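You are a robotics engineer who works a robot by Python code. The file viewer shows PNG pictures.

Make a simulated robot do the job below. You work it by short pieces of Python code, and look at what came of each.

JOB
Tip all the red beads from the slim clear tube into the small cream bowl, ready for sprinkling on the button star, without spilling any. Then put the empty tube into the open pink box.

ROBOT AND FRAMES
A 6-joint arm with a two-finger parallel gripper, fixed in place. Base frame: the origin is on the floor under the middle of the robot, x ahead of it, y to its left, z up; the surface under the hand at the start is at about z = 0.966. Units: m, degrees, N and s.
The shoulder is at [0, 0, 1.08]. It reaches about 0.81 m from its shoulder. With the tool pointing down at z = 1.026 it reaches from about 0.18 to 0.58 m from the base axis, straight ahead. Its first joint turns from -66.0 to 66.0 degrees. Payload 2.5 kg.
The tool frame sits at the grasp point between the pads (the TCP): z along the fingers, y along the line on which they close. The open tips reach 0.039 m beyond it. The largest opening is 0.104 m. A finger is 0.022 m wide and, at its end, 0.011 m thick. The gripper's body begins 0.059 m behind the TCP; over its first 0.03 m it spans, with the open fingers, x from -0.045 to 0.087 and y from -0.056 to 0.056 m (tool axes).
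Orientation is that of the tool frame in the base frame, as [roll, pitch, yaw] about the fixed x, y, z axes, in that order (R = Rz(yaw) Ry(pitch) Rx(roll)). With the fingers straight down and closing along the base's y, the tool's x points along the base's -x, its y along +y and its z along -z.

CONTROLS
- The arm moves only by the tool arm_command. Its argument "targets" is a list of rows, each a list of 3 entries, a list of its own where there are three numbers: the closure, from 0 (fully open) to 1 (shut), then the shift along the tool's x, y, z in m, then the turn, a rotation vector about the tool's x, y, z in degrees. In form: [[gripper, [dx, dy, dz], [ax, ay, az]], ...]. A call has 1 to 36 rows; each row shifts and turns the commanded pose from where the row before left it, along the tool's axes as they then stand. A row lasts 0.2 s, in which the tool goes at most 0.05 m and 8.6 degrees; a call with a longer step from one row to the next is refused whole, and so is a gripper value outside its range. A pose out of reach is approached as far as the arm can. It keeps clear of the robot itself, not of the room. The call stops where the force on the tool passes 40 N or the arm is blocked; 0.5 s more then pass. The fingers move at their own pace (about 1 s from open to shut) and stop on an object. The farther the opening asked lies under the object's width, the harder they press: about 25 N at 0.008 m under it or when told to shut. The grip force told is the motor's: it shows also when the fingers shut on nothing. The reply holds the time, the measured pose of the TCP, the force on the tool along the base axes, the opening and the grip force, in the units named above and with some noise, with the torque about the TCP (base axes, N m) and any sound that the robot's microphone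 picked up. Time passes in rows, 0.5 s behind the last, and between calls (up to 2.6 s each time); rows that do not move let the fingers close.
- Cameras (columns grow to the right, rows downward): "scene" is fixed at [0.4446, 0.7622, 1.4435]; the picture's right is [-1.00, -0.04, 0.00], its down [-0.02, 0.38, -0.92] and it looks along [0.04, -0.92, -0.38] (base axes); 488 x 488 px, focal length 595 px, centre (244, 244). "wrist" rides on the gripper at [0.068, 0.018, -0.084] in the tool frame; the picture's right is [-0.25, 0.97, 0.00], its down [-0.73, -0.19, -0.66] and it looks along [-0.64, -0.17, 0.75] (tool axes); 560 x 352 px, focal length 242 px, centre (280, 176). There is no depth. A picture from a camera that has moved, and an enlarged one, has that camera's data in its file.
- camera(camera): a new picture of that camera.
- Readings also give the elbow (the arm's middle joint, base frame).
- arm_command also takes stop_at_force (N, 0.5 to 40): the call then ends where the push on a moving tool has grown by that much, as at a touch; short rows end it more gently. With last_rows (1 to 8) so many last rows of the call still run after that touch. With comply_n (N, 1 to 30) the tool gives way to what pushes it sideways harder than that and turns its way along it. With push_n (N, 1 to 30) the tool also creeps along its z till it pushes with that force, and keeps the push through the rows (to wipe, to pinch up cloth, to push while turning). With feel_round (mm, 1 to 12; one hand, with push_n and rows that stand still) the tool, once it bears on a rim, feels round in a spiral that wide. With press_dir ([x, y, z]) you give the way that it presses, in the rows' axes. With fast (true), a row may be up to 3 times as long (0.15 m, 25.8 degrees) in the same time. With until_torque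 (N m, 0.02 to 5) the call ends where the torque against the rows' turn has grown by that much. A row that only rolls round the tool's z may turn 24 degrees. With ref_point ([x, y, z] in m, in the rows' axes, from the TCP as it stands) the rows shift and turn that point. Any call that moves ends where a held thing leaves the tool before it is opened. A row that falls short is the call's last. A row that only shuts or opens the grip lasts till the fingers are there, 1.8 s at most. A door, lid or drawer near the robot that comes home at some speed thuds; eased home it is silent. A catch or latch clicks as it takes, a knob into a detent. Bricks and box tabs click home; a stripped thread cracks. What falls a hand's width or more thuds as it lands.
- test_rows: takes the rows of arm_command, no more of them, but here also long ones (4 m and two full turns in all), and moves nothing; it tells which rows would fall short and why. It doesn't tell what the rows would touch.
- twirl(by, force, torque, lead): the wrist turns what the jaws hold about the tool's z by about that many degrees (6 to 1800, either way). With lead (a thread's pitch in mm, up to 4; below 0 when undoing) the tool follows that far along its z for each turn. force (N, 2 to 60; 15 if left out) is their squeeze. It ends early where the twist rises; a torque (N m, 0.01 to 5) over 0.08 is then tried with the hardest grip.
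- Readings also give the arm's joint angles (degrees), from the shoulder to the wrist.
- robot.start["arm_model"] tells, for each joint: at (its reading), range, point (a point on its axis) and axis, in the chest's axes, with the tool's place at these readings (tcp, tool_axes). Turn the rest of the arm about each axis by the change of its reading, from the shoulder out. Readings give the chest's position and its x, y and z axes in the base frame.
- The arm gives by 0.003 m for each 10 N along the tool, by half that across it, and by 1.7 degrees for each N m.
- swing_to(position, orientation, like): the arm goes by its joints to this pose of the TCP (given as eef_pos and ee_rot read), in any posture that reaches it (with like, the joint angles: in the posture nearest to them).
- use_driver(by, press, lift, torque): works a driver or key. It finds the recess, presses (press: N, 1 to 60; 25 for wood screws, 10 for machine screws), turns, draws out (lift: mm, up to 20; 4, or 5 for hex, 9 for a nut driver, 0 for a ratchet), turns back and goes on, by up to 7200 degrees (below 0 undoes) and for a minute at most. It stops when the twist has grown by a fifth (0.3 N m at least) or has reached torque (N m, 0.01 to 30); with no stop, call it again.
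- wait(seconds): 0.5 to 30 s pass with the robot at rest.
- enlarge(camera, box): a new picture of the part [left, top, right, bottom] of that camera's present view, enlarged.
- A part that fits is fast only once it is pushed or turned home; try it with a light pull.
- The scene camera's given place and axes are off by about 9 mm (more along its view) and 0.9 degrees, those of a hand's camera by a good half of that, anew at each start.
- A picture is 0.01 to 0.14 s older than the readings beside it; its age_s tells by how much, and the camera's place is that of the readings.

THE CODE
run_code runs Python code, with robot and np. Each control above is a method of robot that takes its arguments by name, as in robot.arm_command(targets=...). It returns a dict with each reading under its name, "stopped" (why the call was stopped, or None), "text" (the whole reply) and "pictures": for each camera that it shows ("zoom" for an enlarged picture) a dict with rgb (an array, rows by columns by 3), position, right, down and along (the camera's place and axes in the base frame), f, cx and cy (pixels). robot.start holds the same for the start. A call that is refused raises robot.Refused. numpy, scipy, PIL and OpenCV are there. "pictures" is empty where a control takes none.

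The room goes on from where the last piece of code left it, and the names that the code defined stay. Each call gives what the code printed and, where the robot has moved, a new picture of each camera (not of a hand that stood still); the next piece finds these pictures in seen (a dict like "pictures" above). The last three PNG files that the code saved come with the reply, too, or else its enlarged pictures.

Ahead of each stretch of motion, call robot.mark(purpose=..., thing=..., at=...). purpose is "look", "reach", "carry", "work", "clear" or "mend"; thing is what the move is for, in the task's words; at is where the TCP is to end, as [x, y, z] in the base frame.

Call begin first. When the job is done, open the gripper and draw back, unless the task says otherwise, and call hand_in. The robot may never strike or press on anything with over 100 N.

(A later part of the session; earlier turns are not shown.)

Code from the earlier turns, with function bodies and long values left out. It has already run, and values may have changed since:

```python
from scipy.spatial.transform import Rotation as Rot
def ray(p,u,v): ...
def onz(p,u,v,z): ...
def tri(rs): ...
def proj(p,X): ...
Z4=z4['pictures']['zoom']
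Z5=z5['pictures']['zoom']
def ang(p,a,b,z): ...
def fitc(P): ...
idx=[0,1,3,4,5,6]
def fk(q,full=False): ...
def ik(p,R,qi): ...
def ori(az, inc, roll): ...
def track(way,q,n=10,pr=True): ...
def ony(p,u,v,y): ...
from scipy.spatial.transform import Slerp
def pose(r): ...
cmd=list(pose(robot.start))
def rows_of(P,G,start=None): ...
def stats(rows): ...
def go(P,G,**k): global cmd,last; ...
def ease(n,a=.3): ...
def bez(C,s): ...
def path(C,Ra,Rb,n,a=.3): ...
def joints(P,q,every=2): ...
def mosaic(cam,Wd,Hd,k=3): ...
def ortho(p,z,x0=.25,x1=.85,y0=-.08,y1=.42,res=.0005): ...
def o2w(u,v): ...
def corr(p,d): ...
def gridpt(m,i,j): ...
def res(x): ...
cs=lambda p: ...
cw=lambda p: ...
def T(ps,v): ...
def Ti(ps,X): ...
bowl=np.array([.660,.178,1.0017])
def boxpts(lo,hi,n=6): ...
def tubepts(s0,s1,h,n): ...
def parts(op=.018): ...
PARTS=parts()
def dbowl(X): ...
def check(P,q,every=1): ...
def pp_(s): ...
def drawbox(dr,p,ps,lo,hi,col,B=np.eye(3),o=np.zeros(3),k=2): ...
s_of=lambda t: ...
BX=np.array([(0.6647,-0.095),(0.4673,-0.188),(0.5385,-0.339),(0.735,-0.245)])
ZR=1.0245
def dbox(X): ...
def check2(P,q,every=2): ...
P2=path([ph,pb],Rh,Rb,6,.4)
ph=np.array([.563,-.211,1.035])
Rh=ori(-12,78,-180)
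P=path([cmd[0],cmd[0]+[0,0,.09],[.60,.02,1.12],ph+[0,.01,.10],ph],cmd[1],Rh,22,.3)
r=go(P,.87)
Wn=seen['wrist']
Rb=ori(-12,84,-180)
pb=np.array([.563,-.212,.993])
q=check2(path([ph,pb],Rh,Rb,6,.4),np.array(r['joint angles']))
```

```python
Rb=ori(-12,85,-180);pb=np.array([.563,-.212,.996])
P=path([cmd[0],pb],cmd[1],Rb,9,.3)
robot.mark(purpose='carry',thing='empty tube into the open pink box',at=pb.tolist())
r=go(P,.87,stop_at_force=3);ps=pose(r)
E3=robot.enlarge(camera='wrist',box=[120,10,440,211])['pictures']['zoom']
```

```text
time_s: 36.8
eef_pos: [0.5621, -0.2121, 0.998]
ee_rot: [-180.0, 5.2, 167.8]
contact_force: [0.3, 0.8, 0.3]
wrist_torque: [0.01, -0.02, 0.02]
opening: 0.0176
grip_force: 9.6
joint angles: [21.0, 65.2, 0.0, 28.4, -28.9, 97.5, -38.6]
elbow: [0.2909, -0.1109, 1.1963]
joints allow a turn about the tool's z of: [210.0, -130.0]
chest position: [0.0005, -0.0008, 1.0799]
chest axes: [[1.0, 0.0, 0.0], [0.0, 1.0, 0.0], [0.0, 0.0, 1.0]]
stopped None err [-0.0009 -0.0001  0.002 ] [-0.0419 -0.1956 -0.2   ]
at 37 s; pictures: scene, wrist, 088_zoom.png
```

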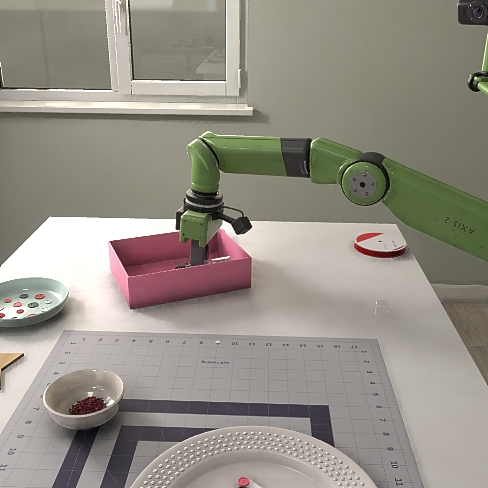

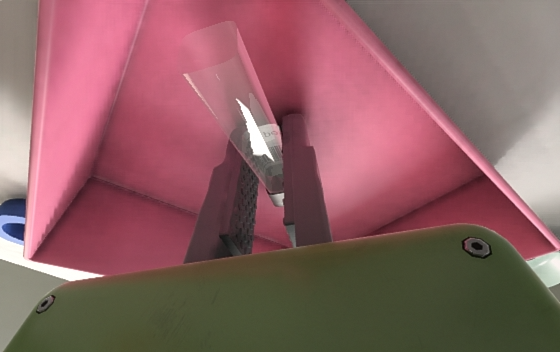

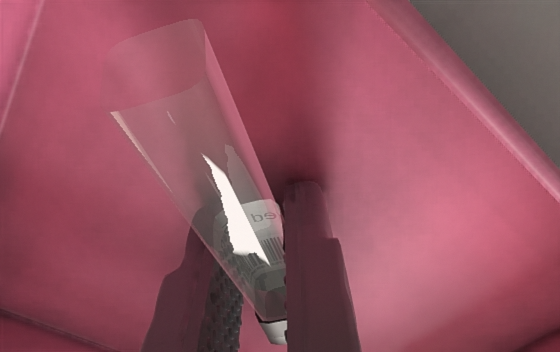

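```python
pu=np.array([.525,-.195,1.13])
robot.mark(purpose='clear',thing='empty tube in the open pink box',at=pu.tolist())
r=go([tuple(cmd)]*5,[.835,.80,.77,.72,.72])
```

```text
time_s: 38.4
eef_pos: [0.5619, -0.2124, 0.9981]
ee_rot: [-180.0, 5.2, 167.8]
contact_force: [-0.8, -0.7, 0.8]
mean force: [0.01, 0.13, 0.38]
wrist_torque: [0.03, -0.03, -0.02]
opening: 0.0289
grip_force: 0.0
joint angles: [21.0, 65.2, 0.0, 28.4, -29.0, 97.6, -38.6]
elbow: [0.2909, -0.1109, 1.1963]
joints allow a turn about the tool's z of: [210.0, -130.0]
chest position: [0.0005, -0.0008, 1.0799]
chest axes: [[1.0, 0.0, 0.0], [0.0, 1.0, 0.0], [0.0, 0.0, 1.0]]
stopped None err [-0.0011 -0.0004  0.0021] [-0.0419 -0.1956 -0.2   ]
at 38 s; pictures: scene, wrist
```

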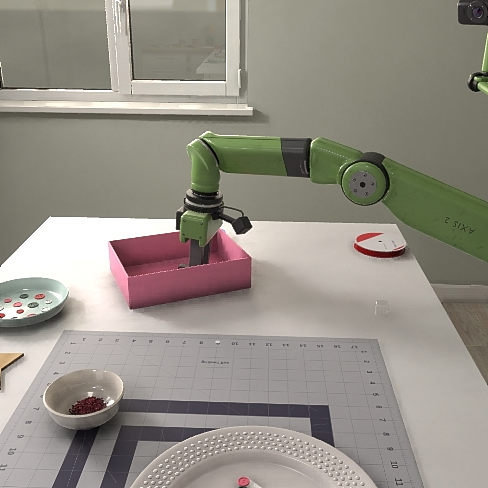

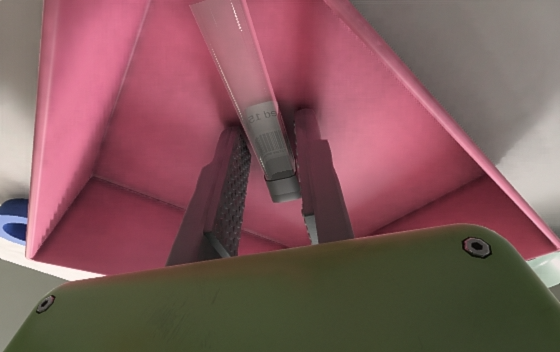

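```python
pu=np.array([.50,-.18,1.16]);Ru=ori(5,80,-180)
n=12;e=ease(n,.35);sl=Slerp([0,1],Rot.from_matrix([cmd[1],Ru]))
P=[(bez([cmd[0],cmd[0]+[-.005,0,.11],pu],s),sl(np.clip((s-.15)/.85,0,1)).as_matrix()) for s in e]
G=np.clip(np.interp(e,[0,.1,.3,.9],[.72,.68,.5,0]),0,1)
print(stats(rows_of(P,G)))
robot.mark(purpose='clear',thing='empty tube in the open pink box',at=pu.tolist())
r=go(P,G)
E1=robot.enlarge(camera='scene',box=[0,288,200,488])['pictures']['zoom']
Wn=cw(robot.camera(camera='wrist')['pictures']['wrist'])
u,v=proj(Wn,[.555,-.21,.978]);print(u,v,proj(Wn,bowl))
E2=robot.enlarge(camera='wrist',box=[u-80,max(0,v-50),u+80,max(0,v-50)+100])['pictures']['zoom']
u,v=proj(Wn,bowl);u=min(u,490)
E3=robot.enlarge(camera='wrist',box=[u-70,max(0,v-44),u+70,max(0,v-44)+88])['pictures']['zoom']
```

```text
(12, np.float64(0.021346083480677132), np.float64(2.3216180108532143))
time_s: 41.3
eef_pos: [0.4986, -0.1797, 1.161]
ee_rot: [-179.9, 9.7, -175.3]
contact_force: [0.6, 0.6, 0.0]
wrist_torque: [0.03, 0.0, 0.0]
opening: 0.1034
grip_force: 0.0
joint angles: [21.5, 39.4, 0.0, 46.1, -28.0, 103.4, -58.6]
elbow: [0.2139, -0.0857, 1.3151]
joints allow a turn about the tool's z of: [230.0, -110.0]
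chest position: [0.0005, -0.0008, 1.0799]
chest axes: [[1.0, 0.0, 0.0], [0.0, 1.0, 0.0], [0.0, 0.0, 1.0]]
stopped None err [-0.0014  0.0003  0.001 ] [-0.1235  0.2906 -0.3171]
253.1884011930626 80.79557474984345 [577.1716 110.5282]
at 41 s; pictures: scene, wrist, 093_zoom.png, 095_zoom.png, 096_zoom.png
```

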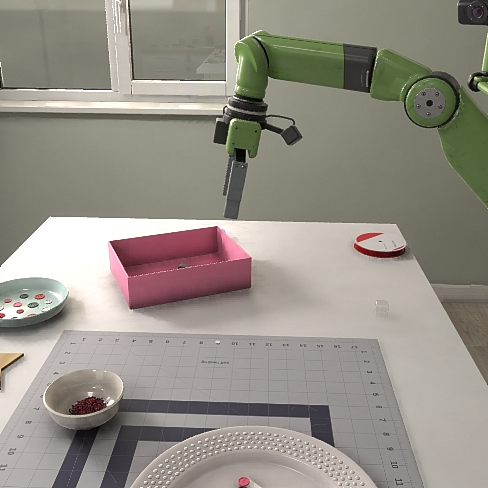

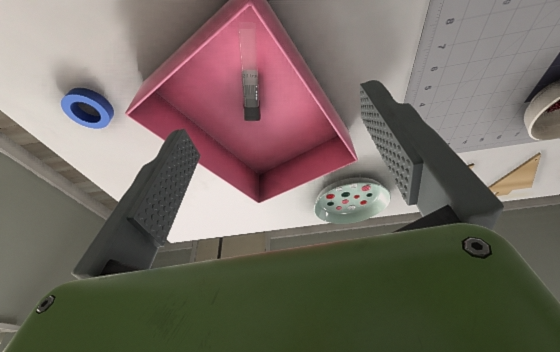

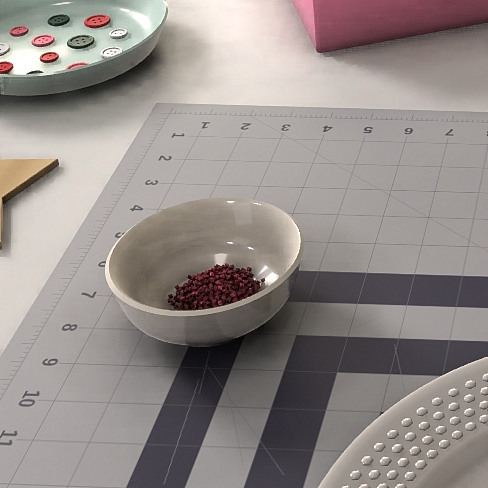

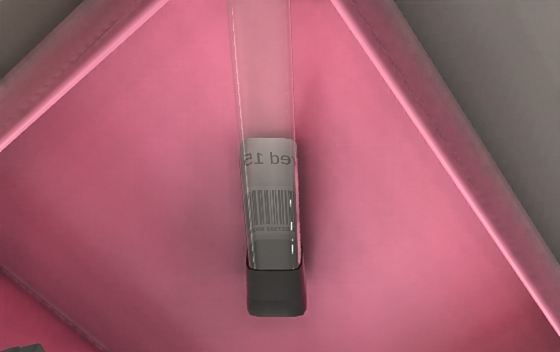

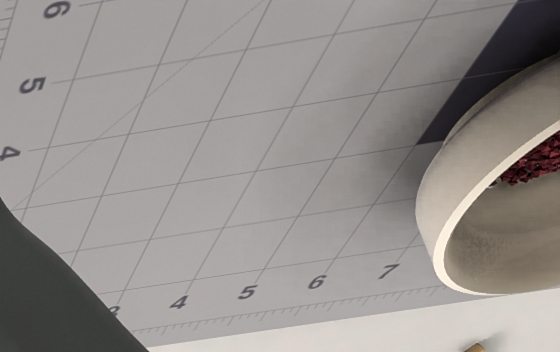

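Request:
hand_in()

```text
Handed in.
```

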